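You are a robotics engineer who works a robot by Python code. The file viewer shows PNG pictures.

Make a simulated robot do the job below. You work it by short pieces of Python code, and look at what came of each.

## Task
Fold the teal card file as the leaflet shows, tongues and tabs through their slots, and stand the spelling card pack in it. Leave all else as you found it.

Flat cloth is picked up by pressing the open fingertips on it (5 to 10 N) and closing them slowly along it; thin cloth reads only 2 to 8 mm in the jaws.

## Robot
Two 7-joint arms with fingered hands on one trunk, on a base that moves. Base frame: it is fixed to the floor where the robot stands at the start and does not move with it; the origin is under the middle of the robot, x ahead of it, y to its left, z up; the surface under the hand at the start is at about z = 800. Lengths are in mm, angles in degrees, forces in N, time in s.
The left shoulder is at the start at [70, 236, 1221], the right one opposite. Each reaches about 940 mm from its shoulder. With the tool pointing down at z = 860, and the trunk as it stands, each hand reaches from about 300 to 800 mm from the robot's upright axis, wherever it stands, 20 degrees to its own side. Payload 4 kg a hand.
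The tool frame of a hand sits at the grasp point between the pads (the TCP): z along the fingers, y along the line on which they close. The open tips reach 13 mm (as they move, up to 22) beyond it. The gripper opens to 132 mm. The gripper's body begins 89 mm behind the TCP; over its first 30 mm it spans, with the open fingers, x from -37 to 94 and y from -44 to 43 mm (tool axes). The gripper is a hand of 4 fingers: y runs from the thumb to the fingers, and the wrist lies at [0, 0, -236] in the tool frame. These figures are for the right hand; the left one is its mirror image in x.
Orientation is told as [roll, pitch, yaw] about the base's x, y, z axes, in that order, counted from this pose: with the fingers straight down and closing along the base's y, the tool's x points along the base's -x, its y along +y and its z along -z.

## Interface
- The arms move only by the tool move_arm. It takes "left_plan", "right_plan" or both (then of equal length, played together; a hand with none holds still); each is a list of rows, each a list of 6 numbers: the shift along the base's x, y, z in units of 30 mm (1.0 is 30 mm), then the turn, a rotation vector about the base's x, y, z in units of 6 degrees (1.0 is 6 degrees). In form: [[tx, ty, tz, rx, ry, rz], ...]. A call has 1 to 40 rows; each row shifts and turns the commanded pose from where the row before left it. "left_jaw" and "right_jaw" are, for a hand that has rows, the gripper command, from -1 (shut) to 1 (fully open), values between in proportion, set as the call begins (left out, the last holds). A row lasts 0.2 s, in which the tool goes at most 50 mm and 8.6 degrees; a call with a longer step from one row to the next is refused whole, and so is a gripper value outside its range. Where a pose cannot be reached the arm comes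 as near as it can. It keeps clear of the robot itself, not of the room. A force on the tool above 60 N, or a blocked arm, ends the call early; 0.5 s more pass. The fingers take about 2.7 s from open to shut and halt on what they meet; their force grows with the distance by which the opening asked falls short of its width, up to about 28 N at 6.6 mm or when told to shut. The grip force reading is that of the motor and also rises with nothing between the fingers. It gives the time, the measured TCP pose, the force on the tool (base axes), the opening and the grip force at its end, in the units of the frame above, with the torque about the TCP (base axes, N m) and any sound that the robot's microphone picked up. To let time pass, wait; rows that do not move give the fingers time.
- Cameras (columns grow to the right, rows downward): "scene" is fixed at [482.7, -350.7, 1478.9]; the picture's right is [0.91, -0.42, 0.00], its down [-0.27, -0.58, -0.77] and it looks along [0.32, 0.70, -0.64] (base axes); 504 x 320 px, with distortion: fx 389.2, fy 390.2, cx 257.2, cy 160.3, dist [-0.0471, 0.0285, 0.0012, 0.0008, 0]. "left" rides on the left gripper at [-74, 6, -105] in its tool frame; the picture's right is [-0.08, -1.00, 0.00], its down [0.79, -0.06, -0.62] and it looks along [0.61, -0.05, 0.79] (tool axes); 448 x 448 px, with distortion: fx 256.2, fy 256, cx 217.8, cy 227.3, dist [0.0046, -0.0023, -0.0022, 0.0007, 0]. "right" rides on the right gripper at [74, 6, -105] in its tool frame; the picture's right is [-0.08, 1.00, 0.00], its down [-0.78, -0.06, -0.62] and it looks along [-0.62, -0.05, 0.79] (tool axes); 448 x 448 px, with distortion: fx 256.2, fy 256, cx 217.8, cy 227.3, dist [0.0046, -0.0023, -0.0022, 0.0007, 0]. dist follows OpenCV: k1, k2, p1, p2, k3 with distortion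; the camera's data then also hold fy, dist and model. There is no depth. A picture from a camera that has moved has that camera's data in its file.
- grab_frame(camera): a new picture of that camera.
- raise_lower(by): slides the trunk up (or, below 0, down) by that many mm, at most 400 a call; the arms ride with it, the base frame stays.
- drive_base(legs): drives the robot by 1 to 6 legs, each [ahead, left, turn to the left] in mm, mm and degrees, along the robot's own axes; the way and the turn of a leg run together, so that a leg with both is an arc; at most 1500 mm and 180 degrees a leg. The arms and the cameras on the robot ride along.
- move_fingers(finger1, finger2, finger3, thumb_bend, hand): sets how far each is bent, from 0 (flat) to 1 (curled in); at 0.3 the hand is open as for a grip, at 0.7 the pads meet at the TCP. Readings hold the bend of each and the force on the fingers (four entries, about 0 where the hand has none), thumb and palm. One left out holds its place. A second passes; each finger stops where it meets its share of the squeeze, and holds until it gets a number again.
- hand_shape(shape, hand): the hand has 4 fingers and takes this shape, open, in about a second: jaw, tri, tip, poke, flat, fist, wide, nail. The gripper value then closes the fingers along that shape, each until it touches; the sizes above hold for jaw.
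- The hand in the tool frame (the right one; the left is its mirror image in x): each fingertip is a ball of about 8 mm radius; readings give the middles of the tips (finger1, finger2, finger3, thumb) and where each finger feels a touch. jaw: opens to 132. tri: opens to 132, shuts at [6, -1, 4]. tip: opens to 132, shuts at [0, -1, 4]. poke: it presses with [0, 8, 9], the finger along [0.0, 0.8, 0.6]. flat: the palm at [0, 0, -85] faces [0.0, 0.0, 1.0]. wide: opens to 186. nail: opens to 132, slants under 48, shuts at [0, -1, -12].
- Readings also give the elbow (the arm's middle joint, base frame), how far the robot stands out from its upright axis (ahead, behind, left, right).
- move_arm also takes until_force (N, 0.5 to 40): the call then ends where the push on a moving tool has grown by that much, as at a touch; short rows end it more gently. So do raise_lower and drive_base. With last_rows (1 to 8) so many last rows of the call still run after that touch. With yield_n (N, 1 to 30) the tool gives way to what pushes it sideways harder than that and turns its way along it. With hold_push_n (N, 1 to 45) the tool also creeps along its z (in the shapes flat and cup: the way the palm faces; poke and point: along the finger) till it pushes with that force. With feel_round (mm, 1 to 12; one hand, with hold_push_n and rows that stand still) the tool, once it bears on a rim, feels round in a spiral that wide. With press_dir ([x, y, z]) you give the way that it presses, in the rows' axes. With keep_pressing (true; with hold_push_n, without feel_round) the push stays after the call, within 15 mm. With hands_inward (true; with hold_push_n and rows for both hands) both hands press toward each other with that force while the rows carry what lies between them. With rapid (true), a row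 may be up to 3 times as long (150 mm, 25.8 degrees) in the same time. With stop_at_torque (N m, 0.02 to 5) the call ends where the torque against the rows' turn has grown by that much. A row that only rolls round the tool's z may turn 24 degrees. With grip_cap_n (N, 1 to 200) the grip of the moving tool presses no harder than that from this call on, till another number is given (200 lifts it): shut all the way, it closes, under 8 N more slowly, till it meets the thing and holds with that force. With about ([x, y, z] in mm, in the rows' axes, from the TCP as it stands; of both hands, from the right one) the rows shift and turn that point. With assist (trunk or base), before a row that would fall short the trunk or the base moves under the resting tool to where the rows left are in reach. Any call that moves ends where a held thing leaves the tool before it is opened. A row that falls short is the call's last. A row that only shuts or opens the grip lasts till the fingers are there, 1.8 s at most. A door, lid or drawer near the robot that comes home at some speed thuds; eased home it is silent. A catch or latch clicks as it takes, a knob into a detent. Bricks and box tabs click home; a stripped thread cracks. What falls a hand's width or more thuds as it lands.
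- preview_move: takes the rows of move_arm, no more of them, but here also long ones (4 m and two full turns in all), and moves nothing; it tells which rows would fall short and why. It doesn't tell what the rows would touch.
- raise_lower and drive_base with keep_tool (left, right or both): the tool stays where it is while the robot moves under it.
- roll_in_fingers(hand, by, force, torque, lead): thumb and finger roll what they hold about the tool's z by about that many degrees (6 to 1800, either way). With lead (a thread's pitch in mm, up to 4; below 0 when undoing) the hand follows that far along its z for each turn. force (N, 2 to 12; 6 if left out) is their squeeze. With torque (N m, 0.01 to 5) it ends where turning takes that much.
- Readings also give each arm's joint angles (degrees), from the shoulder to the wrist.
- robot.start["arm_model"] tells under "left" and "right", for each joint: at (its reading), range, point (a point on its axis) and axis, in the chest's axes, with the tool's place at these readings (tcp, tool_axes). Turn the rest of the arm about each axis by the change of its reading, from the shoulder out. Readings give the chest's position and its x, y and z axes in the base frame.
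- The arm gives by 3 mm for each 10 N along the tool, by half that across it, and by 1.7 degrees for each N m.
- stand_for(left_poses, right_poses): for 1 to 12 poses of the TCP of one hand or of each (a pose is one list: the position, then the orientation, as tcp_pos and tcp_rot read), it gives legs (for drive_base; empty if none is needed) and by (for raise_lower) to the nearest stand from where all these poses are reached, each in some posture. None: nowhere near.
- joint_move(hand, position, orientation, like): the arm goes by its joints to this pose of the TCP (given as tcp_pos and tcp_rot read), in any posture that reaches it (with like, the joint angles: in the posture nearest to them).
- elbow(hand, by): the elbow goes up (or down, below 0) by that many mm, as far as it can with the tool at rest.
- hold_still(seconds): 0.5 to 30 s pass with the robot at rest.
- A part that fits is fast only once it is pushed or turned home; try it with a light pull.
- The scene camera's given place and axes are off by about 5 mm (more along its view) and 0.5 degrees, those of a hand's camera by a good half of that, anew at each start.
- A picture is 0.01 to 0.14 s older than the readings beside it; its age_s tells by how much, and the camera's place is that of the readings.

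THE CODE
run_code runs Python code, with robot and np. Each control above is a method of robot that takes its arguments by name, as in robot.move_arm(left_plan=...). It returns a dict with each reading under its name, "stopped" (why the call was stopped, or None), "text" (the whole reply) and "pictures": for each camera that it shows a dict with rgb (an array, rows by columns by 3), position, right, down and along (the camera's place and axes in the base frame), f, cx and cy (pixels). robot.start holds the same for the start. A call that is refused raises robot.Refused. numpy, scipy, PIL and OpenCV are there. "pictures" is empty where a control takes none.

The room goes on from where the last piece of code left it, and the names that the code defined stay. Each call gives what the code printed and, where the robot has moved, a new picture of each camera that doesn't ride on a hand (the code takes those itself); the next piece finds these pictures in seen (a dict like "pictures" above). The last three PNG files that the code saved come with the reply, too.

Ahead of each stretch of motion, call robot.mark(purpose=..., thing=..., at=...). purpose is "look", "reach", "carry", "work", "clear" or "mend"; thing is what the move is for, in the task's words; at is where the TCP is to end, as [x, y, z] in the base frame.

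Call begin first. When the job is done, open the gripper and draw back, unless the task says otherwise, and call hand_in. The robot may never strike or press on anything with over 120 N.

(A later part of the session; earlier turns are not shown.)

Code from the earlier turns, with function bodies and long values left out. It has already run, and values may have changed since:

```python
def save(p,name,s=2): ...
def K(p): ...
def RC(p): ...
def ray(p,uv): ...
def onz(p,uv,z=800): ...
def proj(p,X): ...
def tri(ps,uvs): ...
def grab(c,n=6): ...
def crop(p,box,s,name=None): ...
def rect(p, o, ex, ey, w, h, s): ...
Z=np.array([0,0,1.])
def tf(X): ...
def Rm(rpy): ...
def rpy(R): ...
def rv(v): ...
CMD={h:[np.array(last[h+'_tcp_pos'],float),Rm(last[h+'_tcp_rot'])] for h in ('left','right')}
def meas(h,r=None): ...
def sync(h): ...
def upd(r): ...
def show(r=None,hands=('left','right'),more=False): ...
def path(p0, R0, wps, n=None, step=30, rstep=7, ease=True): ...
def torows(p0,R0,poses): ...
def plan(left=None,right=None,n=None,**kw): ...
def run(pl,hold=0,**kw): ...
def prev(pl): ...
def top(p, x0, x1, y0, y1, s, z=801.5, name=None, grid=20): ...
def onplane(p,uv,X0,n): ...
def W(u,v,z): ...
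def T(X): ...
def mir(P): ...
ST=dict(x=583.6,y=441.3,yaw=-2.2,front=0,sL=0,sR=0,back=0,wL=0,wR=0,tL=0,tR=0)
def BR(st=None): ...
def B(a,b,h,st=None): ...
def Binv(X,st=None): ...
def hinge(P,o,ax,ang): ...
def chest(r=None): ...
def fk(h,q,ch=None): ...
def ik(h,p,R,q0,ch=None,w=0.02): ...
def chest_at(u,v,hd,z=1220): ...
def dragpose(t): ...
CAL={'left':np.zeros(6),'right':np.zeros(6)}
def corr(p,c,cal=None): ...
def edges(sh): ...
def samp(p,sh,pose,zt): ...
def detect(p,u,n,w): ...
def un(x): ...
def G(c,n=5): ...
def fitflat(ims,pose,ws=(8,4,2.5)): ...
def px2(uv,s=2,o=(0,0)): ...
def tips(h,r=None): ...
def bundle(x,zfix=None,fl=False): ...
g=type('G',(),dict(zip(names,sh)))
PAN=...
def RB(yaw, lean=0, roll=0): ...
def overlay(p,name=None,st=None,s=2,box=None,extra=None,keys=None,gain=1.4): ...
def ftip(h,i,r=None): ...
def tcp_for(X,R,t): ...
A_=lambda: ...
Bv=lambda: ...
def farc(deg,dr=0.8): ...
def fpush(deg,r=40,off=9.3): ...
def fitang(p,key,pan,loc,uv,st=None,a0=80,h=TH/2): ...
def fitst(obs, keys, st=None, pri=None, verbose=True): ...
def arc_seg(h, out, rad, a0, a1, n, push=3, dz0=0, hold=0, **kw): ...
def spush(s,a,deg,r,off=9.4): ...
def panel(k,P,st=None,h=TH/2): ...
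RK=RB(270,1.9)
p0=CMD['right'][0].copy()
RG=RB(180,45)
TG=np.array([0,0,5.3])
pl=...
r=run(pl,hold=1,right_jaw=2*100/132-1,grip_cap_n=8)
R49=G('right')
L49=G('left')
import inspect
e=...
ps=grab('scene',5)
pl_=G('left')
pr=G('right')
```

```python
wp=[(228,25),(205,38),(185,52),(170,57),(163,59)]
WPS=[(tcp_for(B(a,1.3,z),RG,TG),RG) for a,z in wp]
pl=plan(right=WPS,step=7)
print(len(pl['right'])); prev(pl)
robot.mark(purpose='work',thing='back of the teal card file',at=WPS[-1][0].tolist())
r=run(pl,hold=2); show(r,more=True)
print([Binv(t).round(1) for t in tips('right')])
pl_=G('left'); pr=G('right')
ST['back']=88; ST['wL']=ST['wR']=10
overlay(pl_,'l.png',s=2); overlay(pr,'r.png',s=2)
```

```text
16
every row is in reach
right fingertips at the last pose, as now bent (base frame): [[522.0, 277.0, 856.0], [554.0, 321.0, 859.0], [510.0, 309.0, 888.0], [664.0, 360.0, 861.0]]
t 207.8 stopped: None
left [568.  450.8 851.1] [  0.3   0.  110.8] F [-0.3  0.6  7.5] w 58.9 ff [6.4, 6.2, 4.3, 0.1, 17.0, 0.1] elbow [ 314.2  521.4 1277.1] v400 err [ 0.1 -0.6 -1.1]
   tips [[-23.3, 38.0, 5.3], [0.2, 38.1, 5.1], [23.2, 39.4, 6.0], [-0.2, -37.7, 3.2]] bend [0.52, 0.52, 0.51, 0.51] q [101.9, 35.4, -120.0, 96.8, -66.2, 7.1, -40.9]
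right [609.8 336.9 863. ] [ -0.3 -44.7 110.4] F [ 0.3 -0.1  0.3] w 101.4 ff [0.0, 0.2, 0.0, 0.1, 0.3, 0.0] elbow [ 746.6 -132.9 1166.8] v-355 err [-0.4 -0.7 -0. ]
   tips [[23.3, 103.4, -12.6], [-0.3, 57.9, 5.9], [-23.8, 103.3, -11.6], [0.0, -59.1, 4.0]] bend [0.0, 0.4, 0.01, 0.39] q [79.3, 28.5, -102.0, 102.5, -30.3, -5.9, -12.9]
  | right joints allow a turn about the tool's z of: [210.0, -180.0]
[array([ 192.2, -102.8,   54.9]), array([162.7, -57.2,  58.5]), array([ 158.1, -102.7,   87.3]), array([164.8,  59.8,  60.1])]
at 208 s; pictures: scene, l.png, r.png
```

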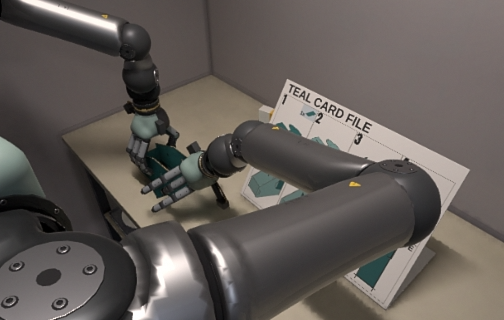

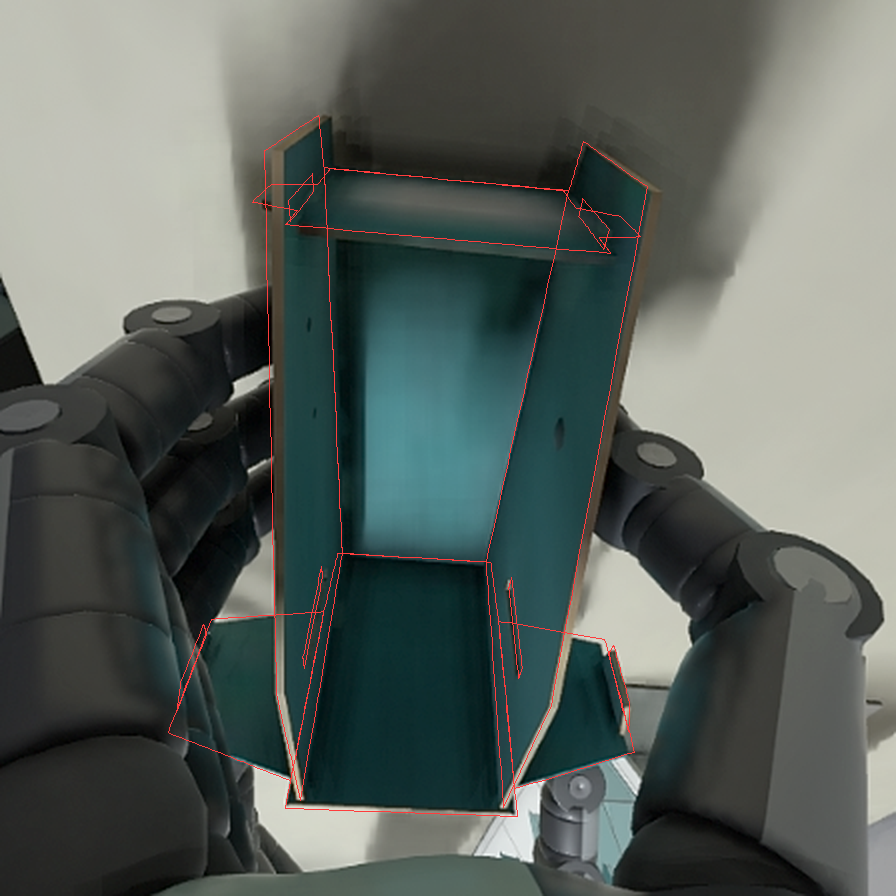

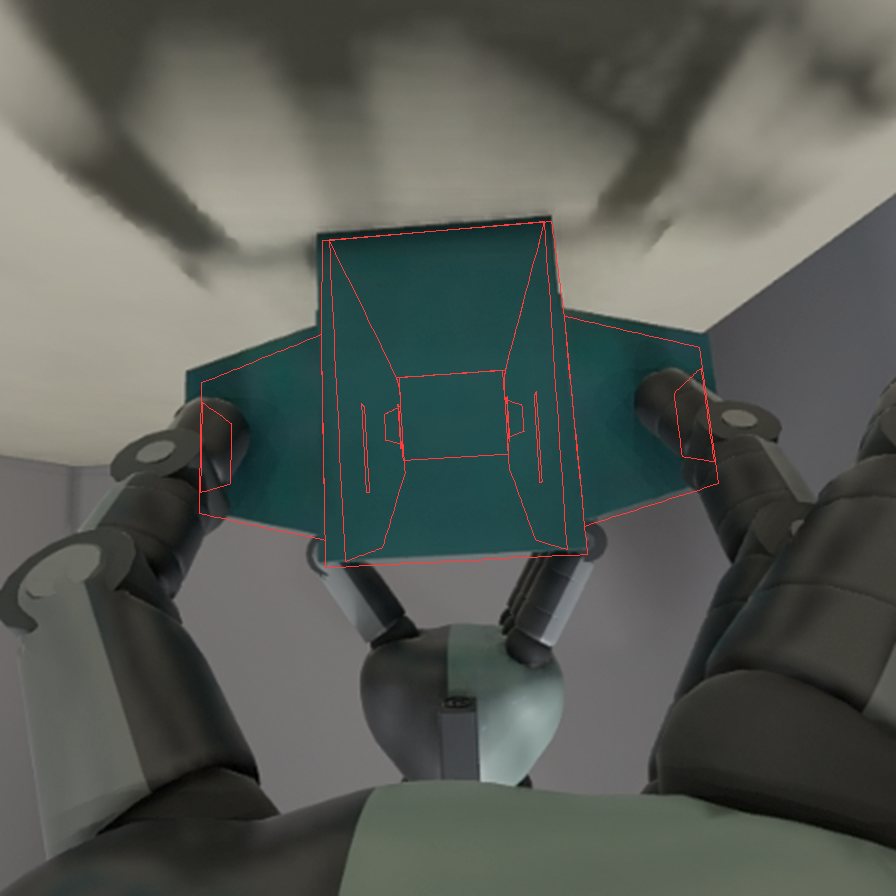

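```python
wp=[(150,59.5),(135,59.5)]
WPS=[(tcp_for(B(a,0.8,z),RG,TG),RG) for a,z in wp]
pl=plan(right=WPS,step=5)
robot.mark(purpose='work',thing='wings of the teal card file',at=WPS[-1][0].tolist())
r=run(pl,hold=2); show(r,more=True)
print([Binv(t).round(1) for t in tips('right')])
pl_=G('left'); pr=G('right')
ST['back']=90; ST['wL']=ST['wR']=55
overlay(pl_,'l.png',s=2); overlay(pr,'r.png',s=2); save(pl_,'l0.png',2)
```

```text
t 209.9 stopped: None
left [568.  451.1 851.1] [  0.3   0.  110.8] F [-0.1  1.   8.4] w 58.9 ff [6.5, 6.4, 4.3, 0.0, 17.0, 0.0] elbow [ 314.8  524.5 1277. ] v403 err [ 0.1 -0.3 -1.1]
   tips [[-23.3, 38.0, 5.3], [0.2, 38.1, 5.1], [23.2, 39.4, 6.0], [-0.2, -37.7, 3.2]] bend [0.52, 0.52, 0.51, 0.51] q [101.7, 35.4, -120.1, 96.7, -66.0, 6.9, -41.0]
right [599.  362.6 865.4] [ -0.3 -44.7 110.5] F [ 0.2 -0.6  1.1] w 100.5 ff [0.0, 0.9, 0.1, 0.1, 1.0, 0.1] elbow [ 740.6 -109.5 1166.4] v-331 err [-0.9 -1.1  1.9]
   tips [[23.3, 103.4, -12.6], [-0.3, 58.0, 4.5], [-23.8, 103.3, -11.6], [0.0, -59.1, 4.0]] bend [0.0, 0.39, 0.01, 0.39] q [79.4, 24.1, -102.1, 99.1, -30.2, -6.2, -11.5]
  | right joints allow a turn about the tool's z of: [220.0, -180.0]
[array([ 164.6, -103.9,   57.3]), array([135.9, -58.4,  61.9]), array([ 130.4, -103.8,   89.7]), array([136.8,  58.7,  62.5])]
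at 210 s; pictures: scene, l.png, r.png, l0.png
```

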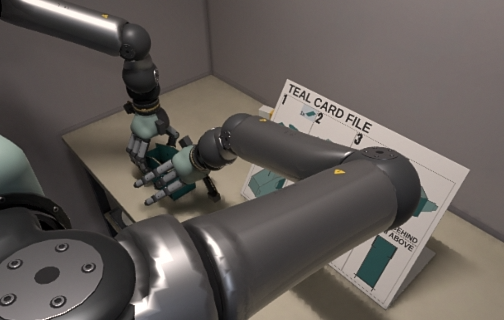

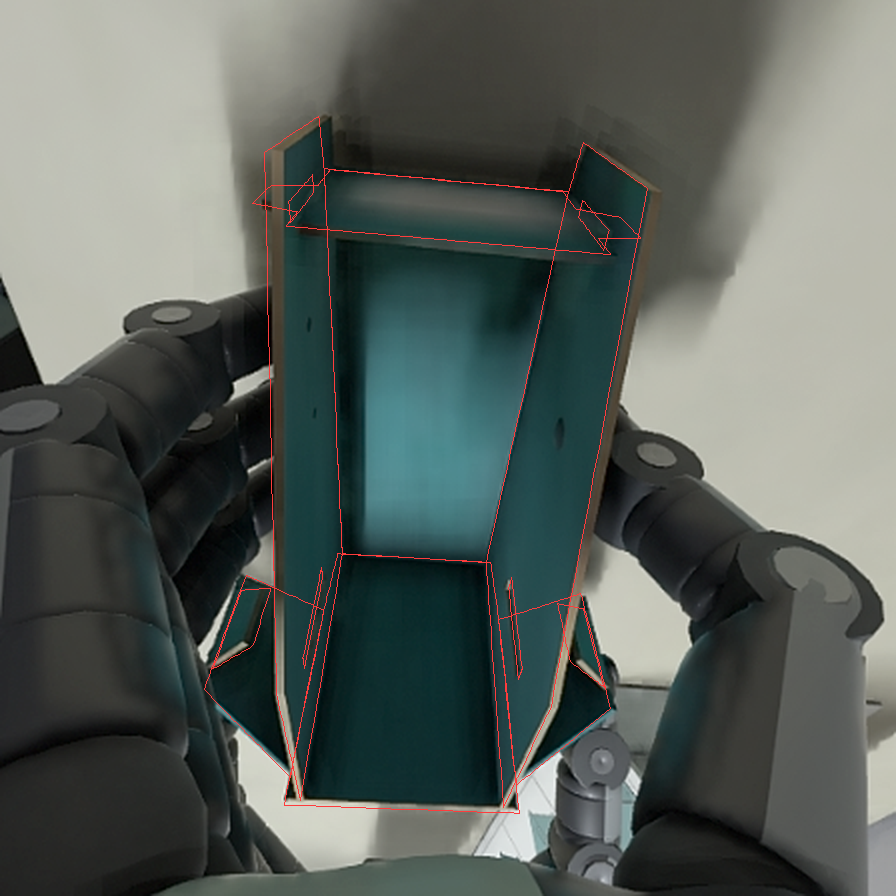

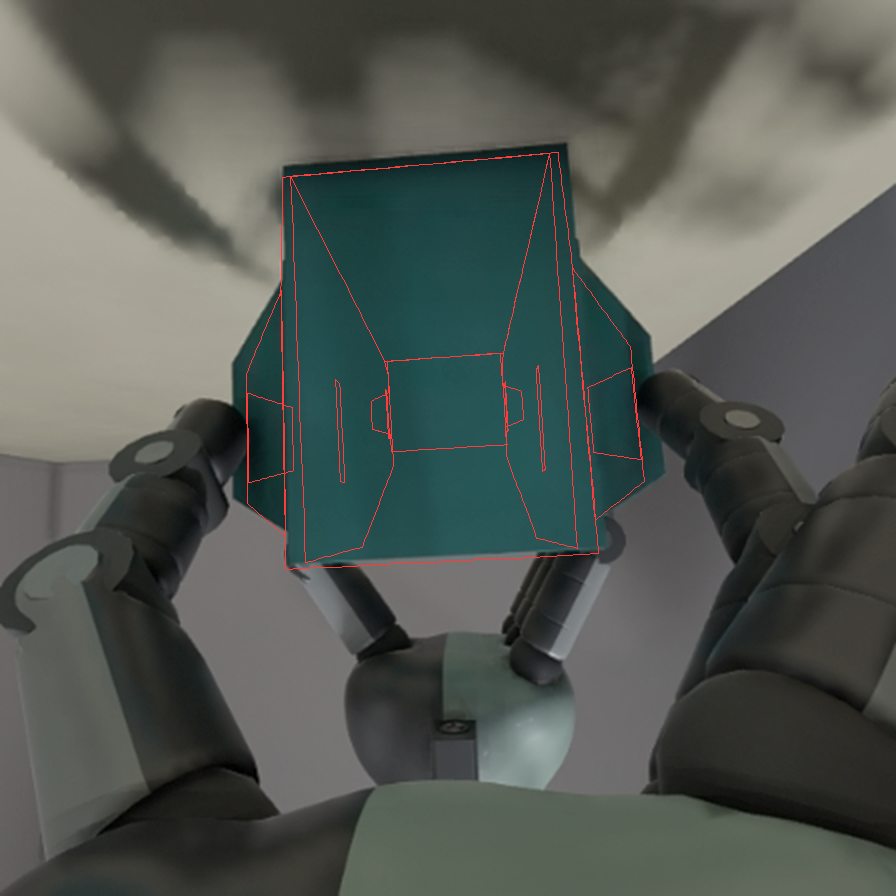

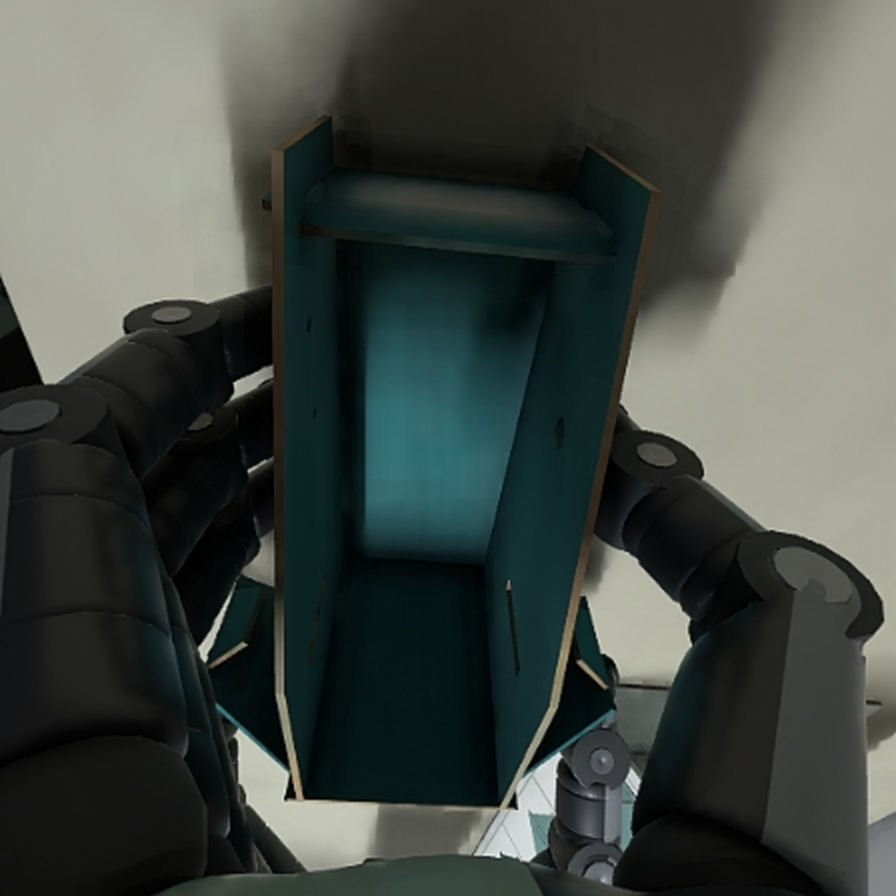

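```python
WPS=[(tcp_for(B(128,0.8,58.5),RG,TG),RG)]
pl=plan(right=WPS,n=4)
robot.mark(purpose='work',thing='wings of the teal card file',at=WPS[-1][0].tolist())
r=run(pl,hold=2,right_jaw=2*90/132-1); show(r,more=True)
print([Binv(t).round(1) for t in tips('right')])
pl_=G('left'); pr=G('right')
ST['back']=90; ST['wL']=ST['wR']=70
overlay(pl_,'l.png',s=5,box=(90,260,330,420),gain=1.8); overlay(pr,'r.png',s=2); overlay(pl_,'l0.png',s=5,box=(90,260,330,420),keys=[],gain=1.8)
```

```text
t 211.6 stopped: None
left [568.  451.1 851.1] [  0.3   0.  110.8] F [0.2 0.  9.2] w 58.9 ff [6.4, 6.3, 4.3, 0.0, 17.0, 0.0] elbow [ 314.8  524.5 1277. ] v403 err [ 0.1 -0.3 -1.1]
   tips [[-23.3, 38.0, 5.3], [0.2, 38.1, 5.1], [23.2, 39.4, 6.0], [-0.2, -37.7, 3.2]] bend [0.52, 0.52, 0.51, 0.51] q [101.7, 35.3, -120.1, 96.7, -66.0, 6.9, -41.0]
right [596.2 368.4 864.8] [ -0.3 -44.8 110.5] F [ 0.9 -0.3  0.9] w 74.8 ff [0.0, 0.7, 0.1, 0.0, 0.9, 0.1] elbow [ 739.8 -101.9 1162.4] v-323 err [-1.3 -1.9  2.3]
   tips [[23.1, 93.4, -5.2], [0.0, 43.7, 6.3], [-22.6, 91.0, -4.2], [0.4, -47.3, 4.1]] bend [0.1, 0.48, 0.13, 0.47] q [79.2, 22.9, -102.0, 98.2, -30.2, -6.4, -11.4]
  | right joints allow a turn about the tool's z of: [220.0, -180.0]
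[array([152.8, -94.5,  51.6]), array([128.5, -44.7,  59.9]), array([119.7, -92.1,  83.1]), array([130.6,  46.3,  61.5])]
at 212 s; pictures: scene, l.png, r.png, l0.png
```

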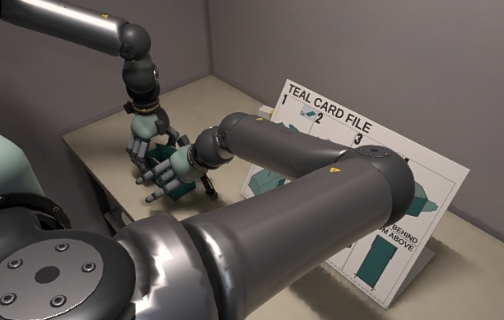

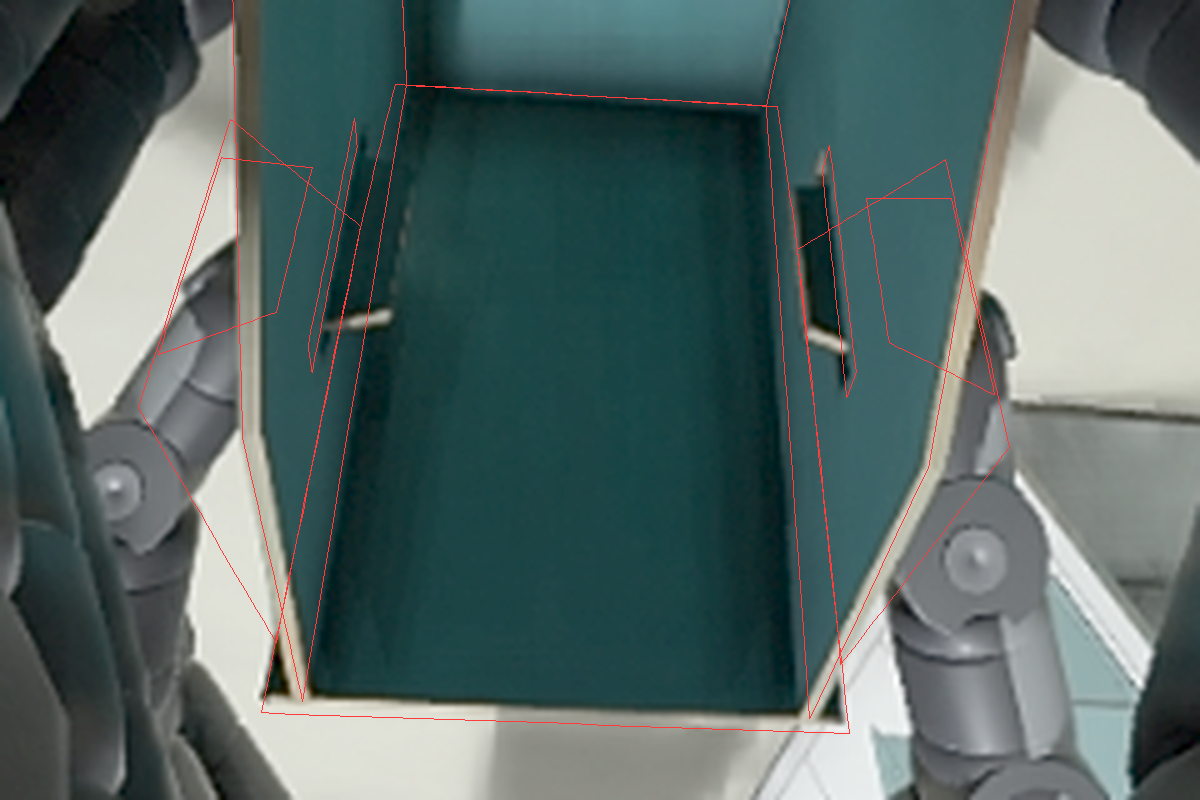

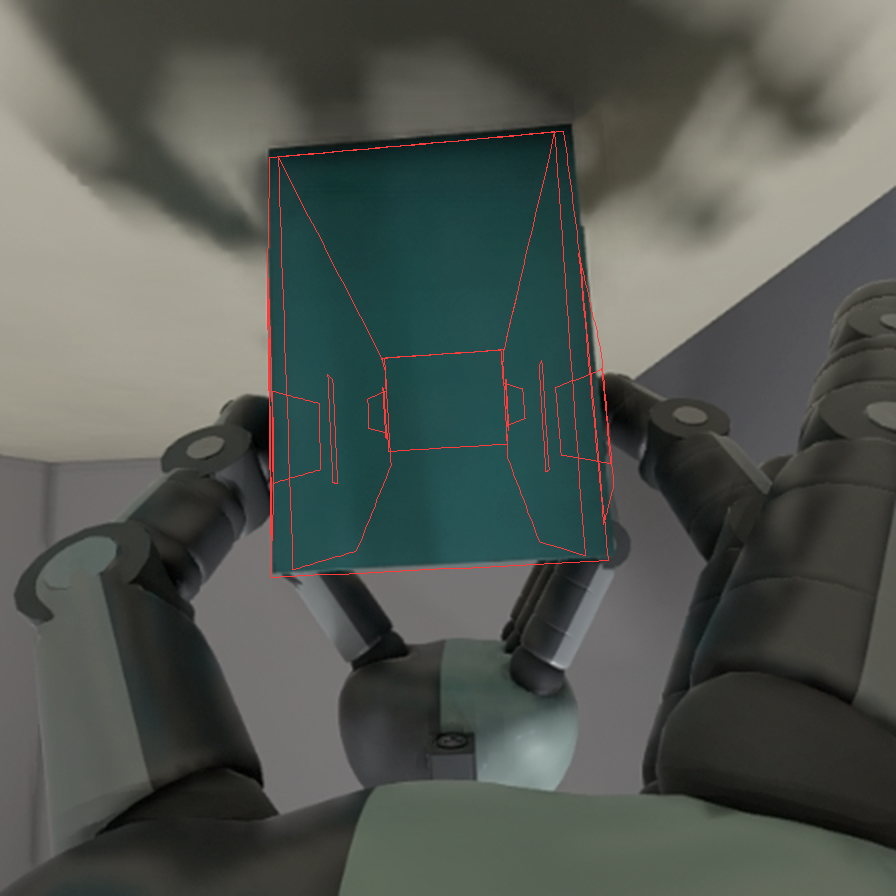

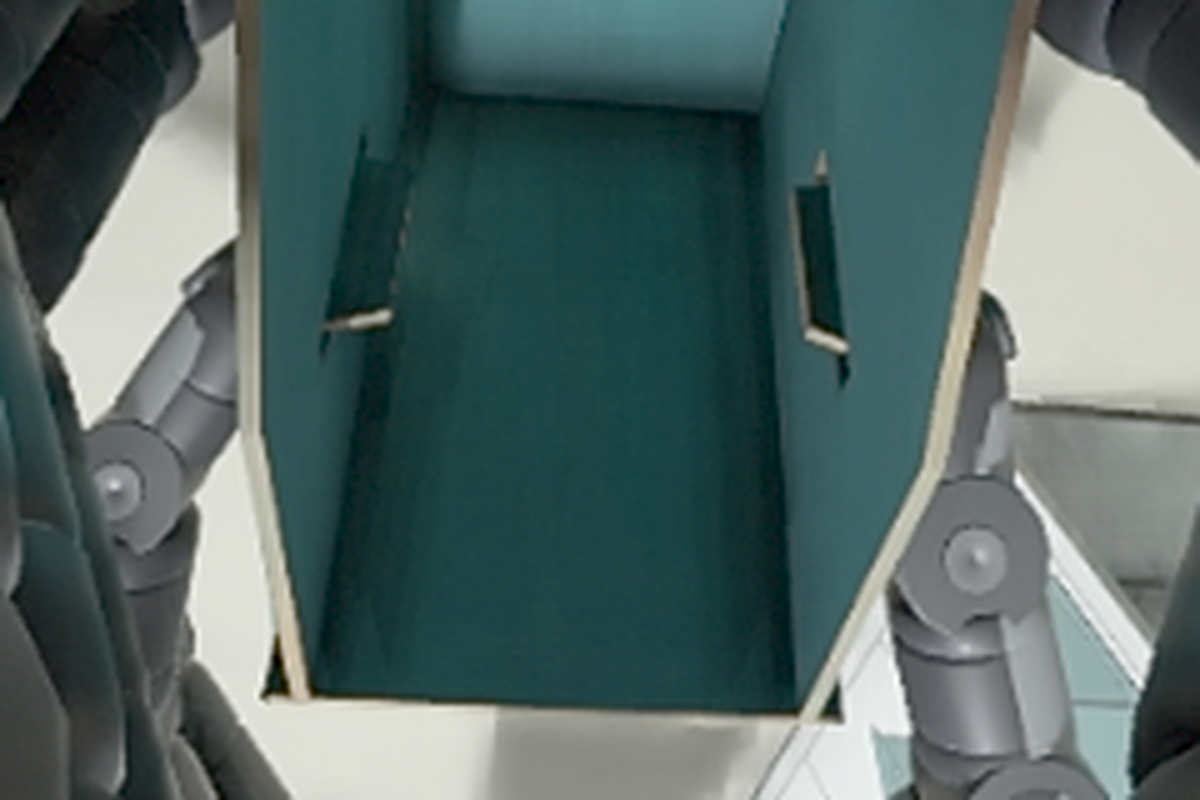

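```python
WPS=[(tcp_for(B(118,0.8,58),RG,TG),RG)]
pl=plan(right=WPS,n=4)
robot.mark(purpose='work',thing='tabs of the teal card file',at=WPS[-1][0].tolist())
r=run(pl,hold=4,right_jaw=0.18,grip_cap_n=7); show(r,more=True)
print([Binv(t).round(1) for t in tips('right')])
print(r['text'])
pl_=G('left'); pr=G('right')
ST['back']=90; ST['wL']=ST['wR']=90
overlay(pl_,'l.png',s=2,gain=1.8); overlay(pr,'r.png',s=2); overlay(pl_,'l0.png',s=5,box=(90,260,330,420),keys=[],gain=1.8)
```

```text
t 213.7 stopped: None
left [568.  451.  851.1] [  0.3   0.  110.8] F [-0.8  1.2  8.6] w 58.9 ff [6.4, 6.3, 4.2, 0.1, 16.9, 0.0] elbow [ 314.8  524.5 1277. ] v403 err [ 0.1 -0.4 -1.1]
   tips [[-23.3, 38.0, 5.3], [0.2, 38.1, 5.1], [23.2, 39.4, 6.0], [-0.2, -37.7, 3.2]] bend [0.52, 0.52, 0.51, 0.51] q [101.7, 35.4, -120.1, 96.7, -66.0, 6.9, -41.0]
right [592.9 378.2 862.9] [ -0.3 -44.8 110.5] F [ 0.8 -0.7 -1.3] w 75.8 ff [0.0, 0.6, 0.0, 0.1, 0.6, 0.1] elbow [ 739.1  -93.7 1163. ] v-315 err [-1.1 -1.4  0.9]
   tips [[23.1, 93.4, -5.2], [-0.4, 45.2, 4.8], [-22.6, 91.0, -4.2], [-0.4, -49.7, 3.6]] bend [0.11, 0.47, 0.13, 0.47] q [79.0, 21.3, -101.8, 96.6, -30.3, -6.4, -11.2]
  | right joints allow a turn about the tool's z of: [220.0, -190.0]
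[array([142.5, -94.1,  49.7]), array([118.9, -45.9,  59.3]), array([109.4, -91.7,  81.2]), array([120. ,  49. ,  60.5])]
clock: 213.7
left_tcp_pos: [568.0, 451.0, 851.1]
left_tcp_rot: [0.3, 0.0, 110.8]
left_contact_force: [-0.8, 1.2, 8.6]
left_mean force: [-0.13, 0.85, 8.28]
left_still pressing with: 8
left_torque: [-0.02, 0.1, 0.03]
left_gripper_width: 58.9
left_grip_force: 15.9
left_shape: wide
left_bend: [0.52, 0.52, 0.51, 0.51]
left_finger forces: [6.4, 6.3, 4.2, 0.1, 16.9, 0.0]
left_fingertips: [[-23.3, 38.0, 5.3], [0.2, 38.1, 5.1], [23.2, 39.4, 6.0], [-0.2, -37.7, 3.2]]
left_touch: [[-23.2, 32.5, 5.7], [0.6, 33.8, 6.2], [23.8, 33.8, 5.9], [-0.3, -30.8, 3.7]]
left_joint angles: [101.7, 35.4, -120.1, 96.7, -66.0, 6.9, -41.0]
left_elbow: [314.8, 524.5, 1277.0]
right_tcp_pos: [592.9, 378.2, 862.9]
right_tcp_rot: [-0.3, -44.8, 110.5]
right_contact_force: [0.8, -0.7, -1.3]
right_mean force: [0.27, -0.84, -0.56]
right_torque: [0.02, -0.02, -0.04]
right_gripper_width: 75.8
right_grip_force: 0.1
right_shape: nail
right_bend: [0.11, 0.47, 0.13, 0.47]
right_finger forces: [0.0, 0.6, 0.0, 0.1, 0.6, 0.1]
right_fingertips: [[23.1, 93.4, -5.2], [-0.4, 45.2, 4.8], [-22.6, 91.0, -4.2], [-0.4, -49.7, 3.6]]
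right_touch: [-, [0.1, 38.3, 4.4], -, [-0.6, -40.9, 5.3]]
right_joint angles: [79.0, 21.3, -101.8, 96.6, -30.3, -6.4, -11.2]
right_elbow: [739.1, -93.7, 1163.0]
right joints allow a turn about the tool's z of: [220.0, -190.0]
trunk travel left (down, up): [-711.0, 229.0]
robot x, y, heading: [227.1, -24.4, 31.9]
stands out: [617.0, 288.0, 497.0, 402.0]
chest position: [228.9, -18.5, 1232.4]
chest axes: [[0.8477, 0.5305, -0.0033], [-0.5305, 0.8477, -0.0004], [0.0026, 0.0021, 1.0]]
at 214 s; pictures: scene, l.png, r.png, l0.png
```

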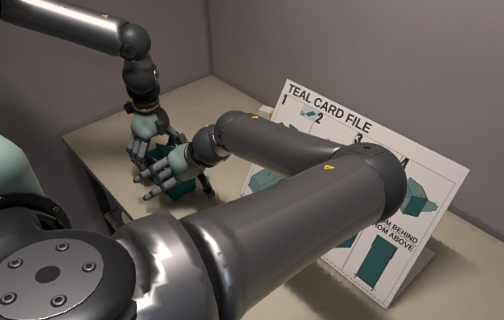

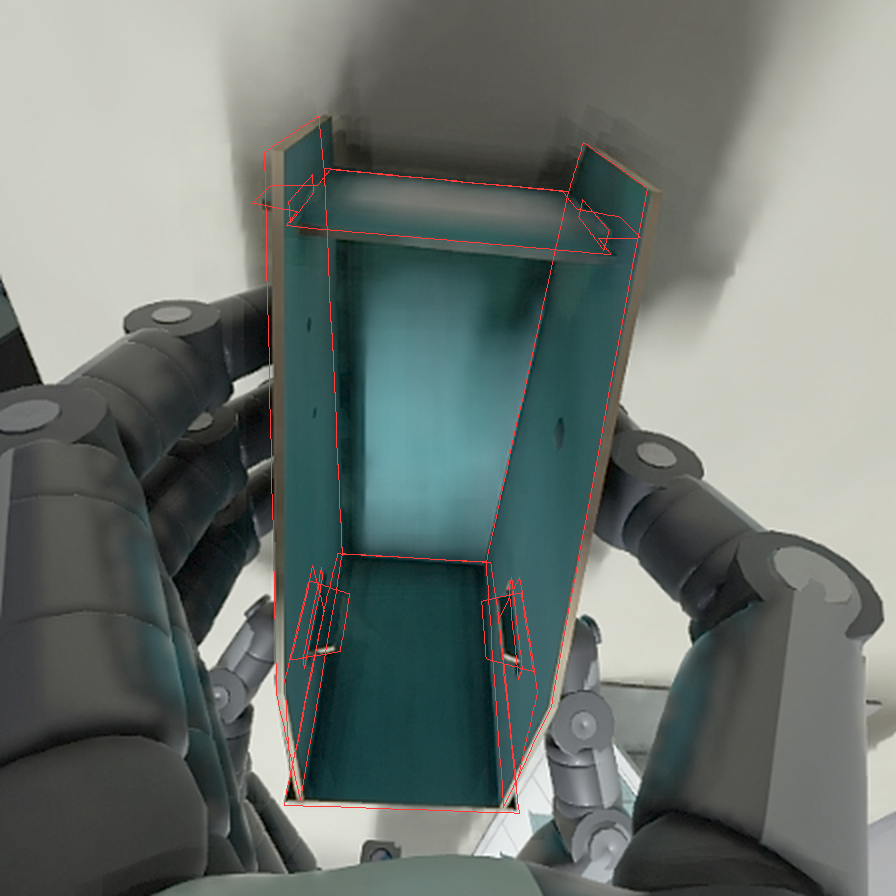

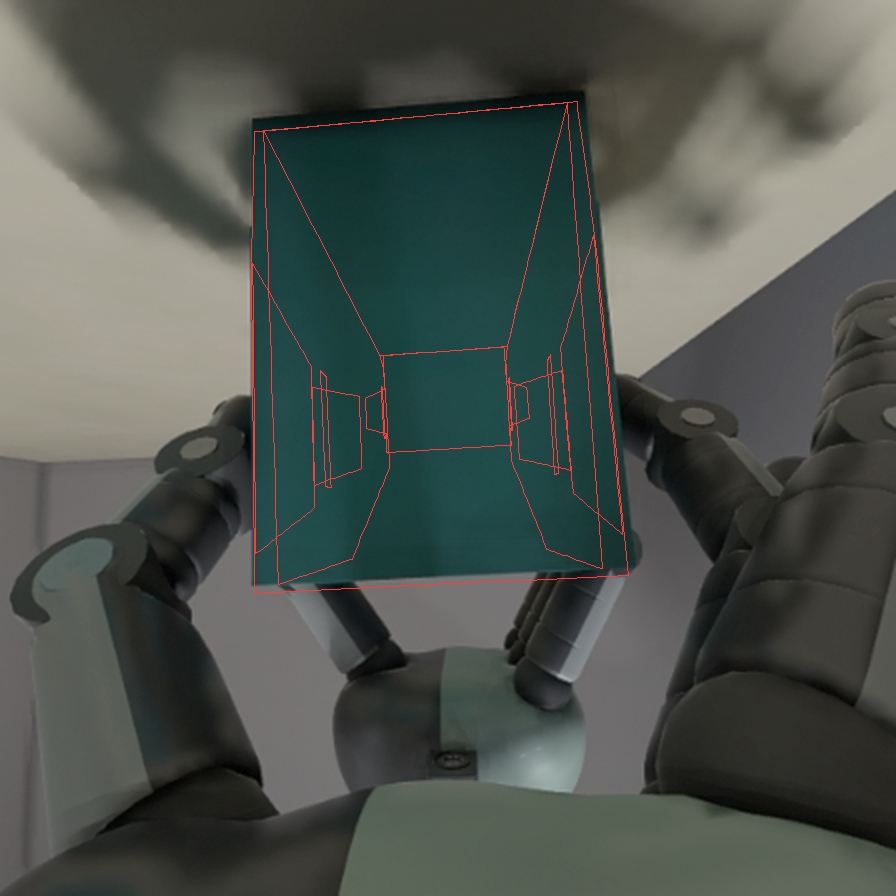

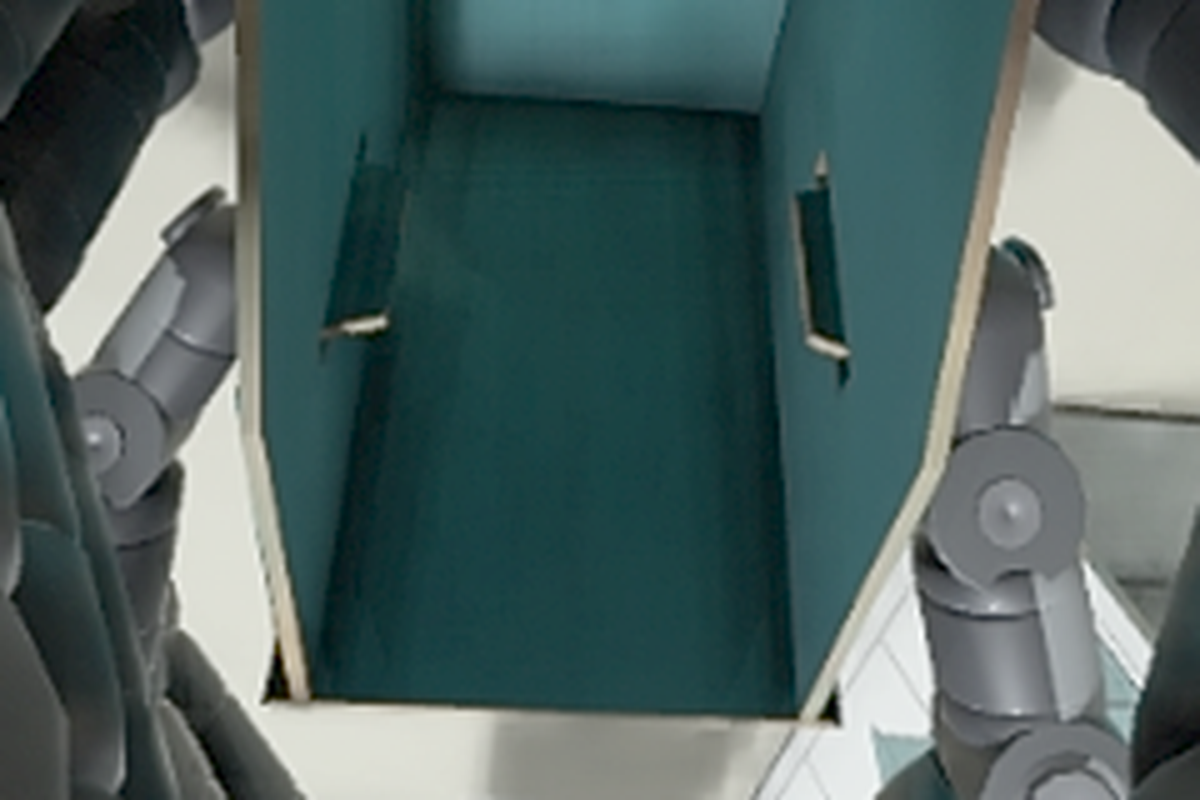

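```python
robot.mark(purpose='work',thing='tabs of the teal card file',at=CMD['right'][0].tolist())
r=upd(robot.move_arm(right_plan=[[0.]*6]*7,right_jaw=-0.15,grip_cap_n=7)); show(r,more=True)
print([Binv(t).round(1) for t in tips('right')])
pl_=G('left'); pr=G('right')
overlay(pl_,'l.png',s=2,gain=1.8); overlay(pl_,'l0.png',s=5,box=(90,260,330,420),keys=[],gain=1.8)
```

```text
t 215.8 stopped: None
left [568.3 450.9 851.1] [  0.3   0.2 110.9] F [ 1.9 -0.2  7.4] w 58.9 ff [6.5, 6.1, 3.9, 0.1, 17.3, 0.0] elbow [ 314.5  523.1 1278.2] v402 err [ 0.4 -0.5 -1.1]
   tips [[-23.3, 38.0, 5.3], [0.2, 38.1, 5.1], [23.2, 39.4, 6.0], [-0.2, -37.7, 3.2]] bend [0.52, 0.52, 0.51, 0.51] q [101.7, 35.3, -120.0, 96.7, -66.0, 7.0, -40.9]
right [593.1 379.5 862.4] [ -0.4 -44.6 110.6] F [-2.   0.4 -1. ] w 70.6 ff [0.0, 5.1, 0.0, 0.1, 4.1, 0.0] elbow [ 738.   -92.4 1160.2] v-314 err [-0.9 -0.1  0.4]
   tips [[22.7, 78.9, 2.6], [-0.5, 38.7, 3.5], [-22.9, 76.3, 3.7], [0.1, -42.8, 2.9]] bend [0.25, 0.51, 0.27, 0.5] q [78.9, 21.2, -101.8, 96.6, -30.3, -6.5, -11.2]
  | right joints allow a turn about the tool's z of: [220.0, -190.0]
  | heard: click, click
[array([135.7, -78.9,  43.9]), array([118.7, -38.8,  59.8]), array([102.5, -76.4,  75.2]), array([119.7,  42.7,  60.2])]
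at 216 s; pictures: scene, l.png, l0.png
```

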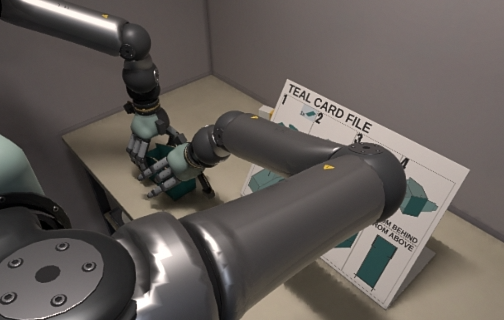

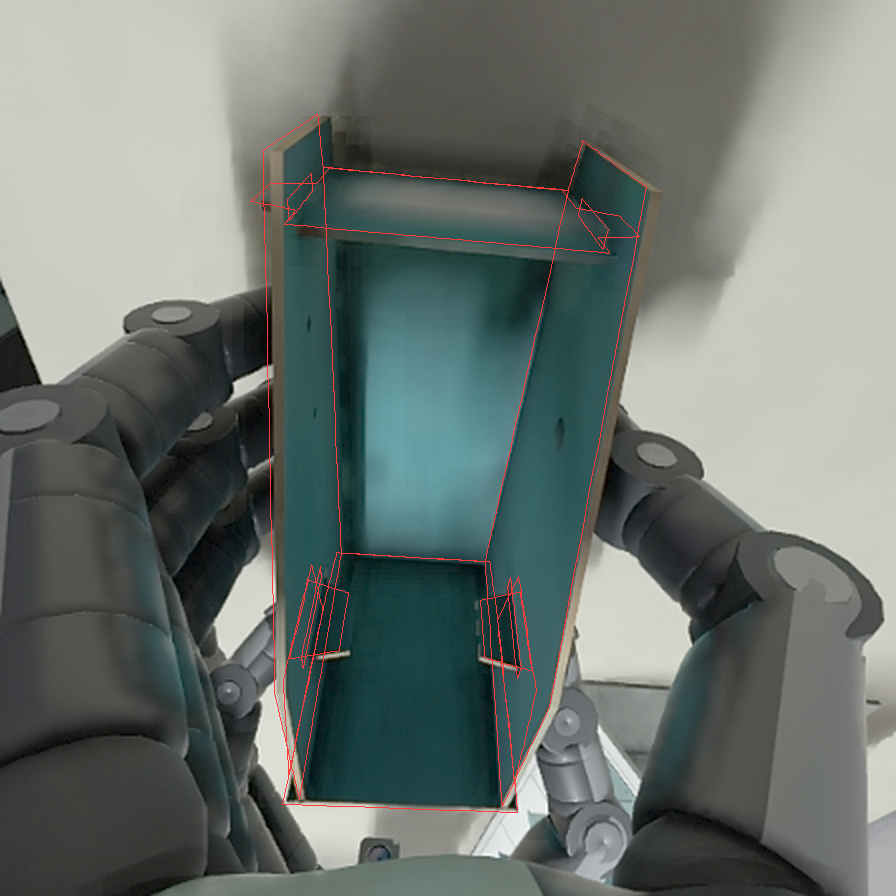

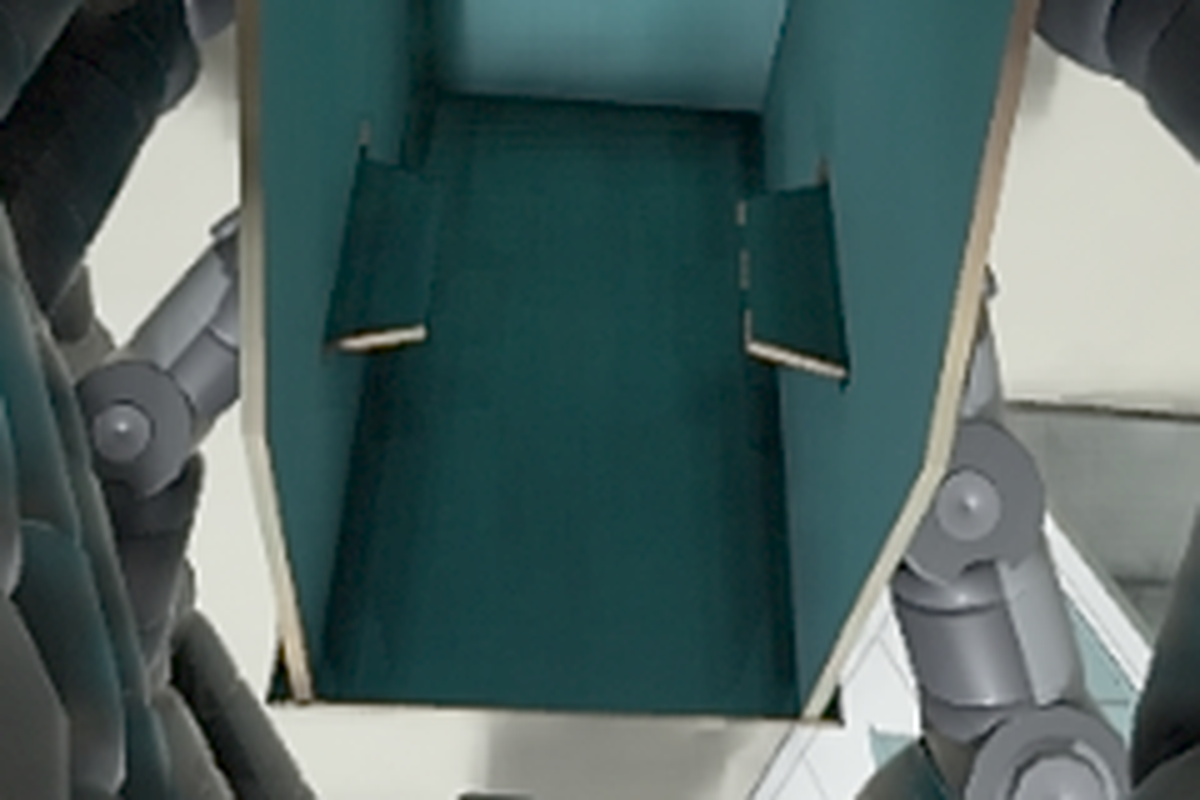

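```python
WPS=[(tcp_for(B(118,0.8,58),RG,TG),RG)]*1
robot.mark(purpose='clear',thing='wings of the teal card file',at=tcp_for(B(175,0.8,105),RG,TG).tolist())
r=upd(robot.move_arm(right_plan=[[0.]*6]*3,right_jaw=0.55)); show(r,hands=('right',),more=True)
pl_=G('left')
overlay(pl_,'l0.png',s=5,box=(90,260,330,420),keys=[],gain=1.8)
```

```text
t 217.6 stopped: None
right [593.5 379.4 862.7] [ -0.3 -44.8 110.6] F [ 1.1 -0.6  0.9] w 100.7 ff [0.0, 0.0, 0.0, 0.1, 0.0, 0.0] elbow [ 738.   -92.4 1160.2] v-314 err [-0.5 -0.2  0.7]
   tips [[22.6, 103.5, -12.0], [0.2, 58.7, 5.6], [-22.6, 102.0, -12.5], [-0.1, -60.6, 4.4]] bend [0.0, 0.39, 0.01, 0.4] q [79.0, 21.2, -101.8, 96.5, -30.3, -6.3, -11.2]
  | right joints allow a turn about the tool's z of: [220.0, -190.0]
at 218 s; pictures: scene, l0.png
```

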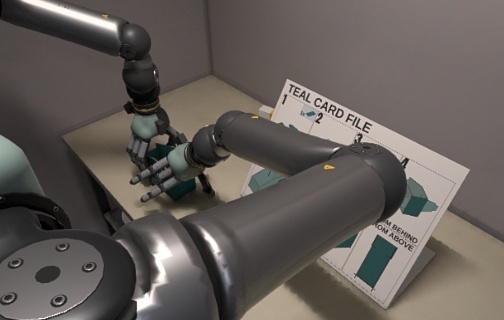

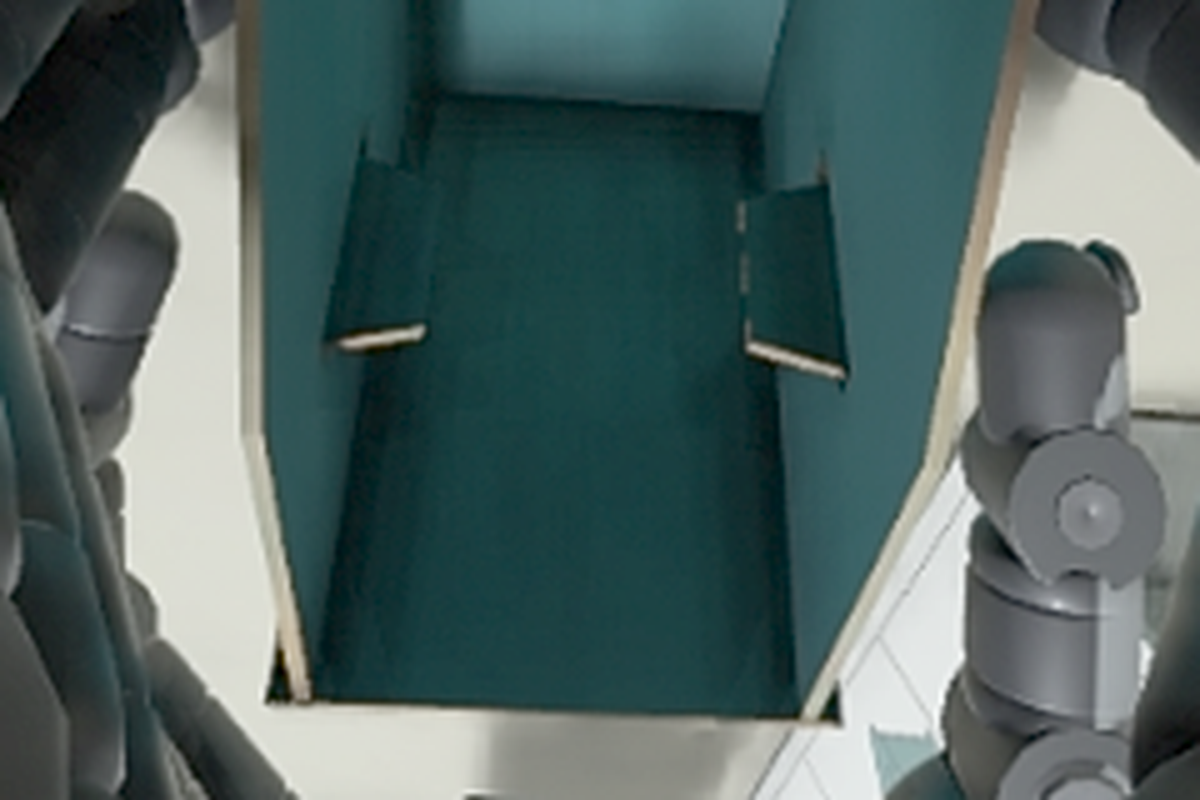

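```python
pl_=G('left'); pr=G('right')
overlay(pl_,'l.png',s=2,keys=[],gain=2.0); overlay(pr,'r.png',s=2,keys=[],gain=2.0)
def toolpt(h,p,uv,x):
    P,R=meas(h); d=ray(p,uv) if 'ray' in globals() else None
    o=R.T@(p['position']-P); d=R.T@np.ravel(d); t=(x-o[0])/d[0]; return o+t*d
print('ray' in globals())
```

```text
True
at 218 s; pictures: l.png, r.png
```

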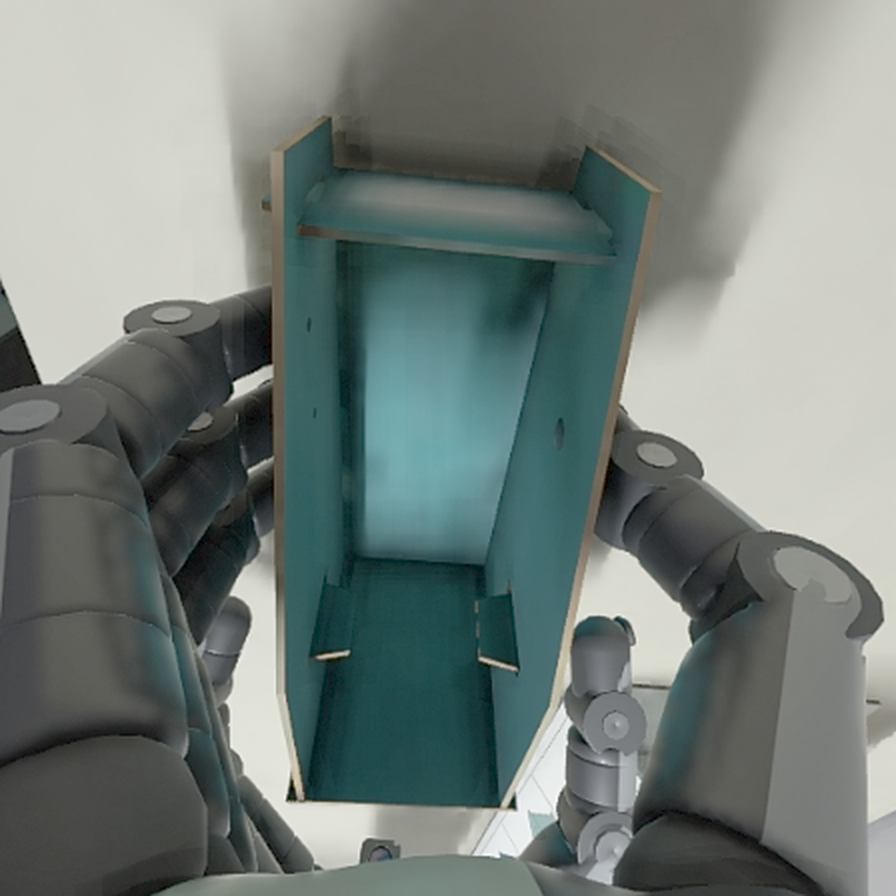

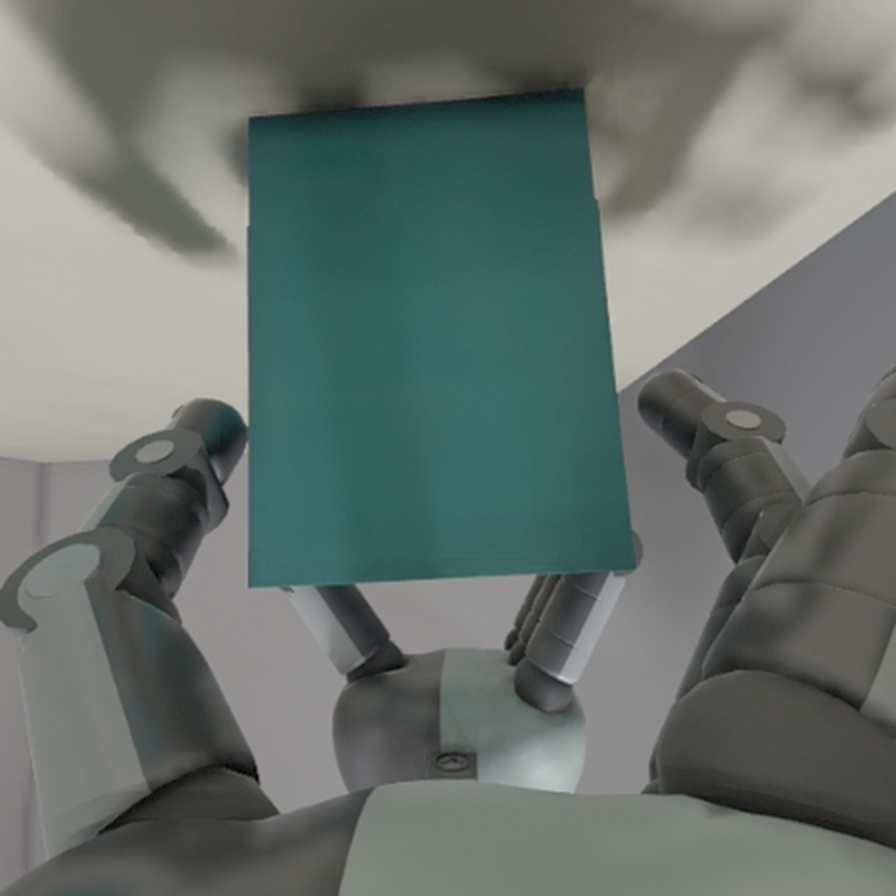

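```python
for nm,uv,x in [('L thumb d',(655,455),-10),('L thumb m',(812,578),-11),('L f1 d',(171,314),-33),('L f1 m',(28,415),-34)]:
    print(nm,toolpt('left',pl_,px2(uv),x).round(1))
for nm,uv,x in [('R thumb d',(154,452),10),('R thumb m',(60,572),11),('R f2 d',(741,418),10)]:
    print(nm,toolpt('right',pr,px2(uv),x).round(1))
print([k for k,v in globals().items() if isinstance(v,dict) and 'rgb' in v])
```

```text
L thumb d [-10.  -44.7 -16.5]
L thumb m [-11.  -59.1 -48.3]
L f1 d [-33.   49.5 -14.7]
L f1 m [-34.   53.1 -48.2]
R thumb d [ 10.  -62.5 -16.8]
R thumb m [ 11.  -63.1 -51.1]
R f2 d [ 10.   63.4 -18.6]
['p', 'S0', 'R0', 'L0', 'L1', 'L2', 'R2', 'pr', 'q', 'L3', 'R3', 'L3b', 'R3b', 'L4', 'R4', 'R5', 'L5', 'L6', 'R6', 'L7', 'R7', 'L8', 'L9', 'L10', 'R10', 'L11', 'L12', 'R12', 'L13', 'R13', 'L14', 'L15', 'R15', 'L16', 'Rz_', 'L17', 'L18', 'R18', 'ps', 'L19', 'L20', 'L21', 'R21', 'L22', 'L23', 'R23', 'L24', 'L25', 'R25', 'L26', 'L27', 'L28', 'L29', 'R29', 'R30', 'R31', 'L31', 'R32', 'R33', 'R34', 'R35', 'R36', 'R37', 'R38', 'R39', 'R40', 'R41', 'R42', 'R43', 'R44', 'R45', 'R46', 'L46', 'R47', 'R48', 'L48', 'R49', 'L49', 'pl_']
at 218 s; pictures: none, as the robot has not moved
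```

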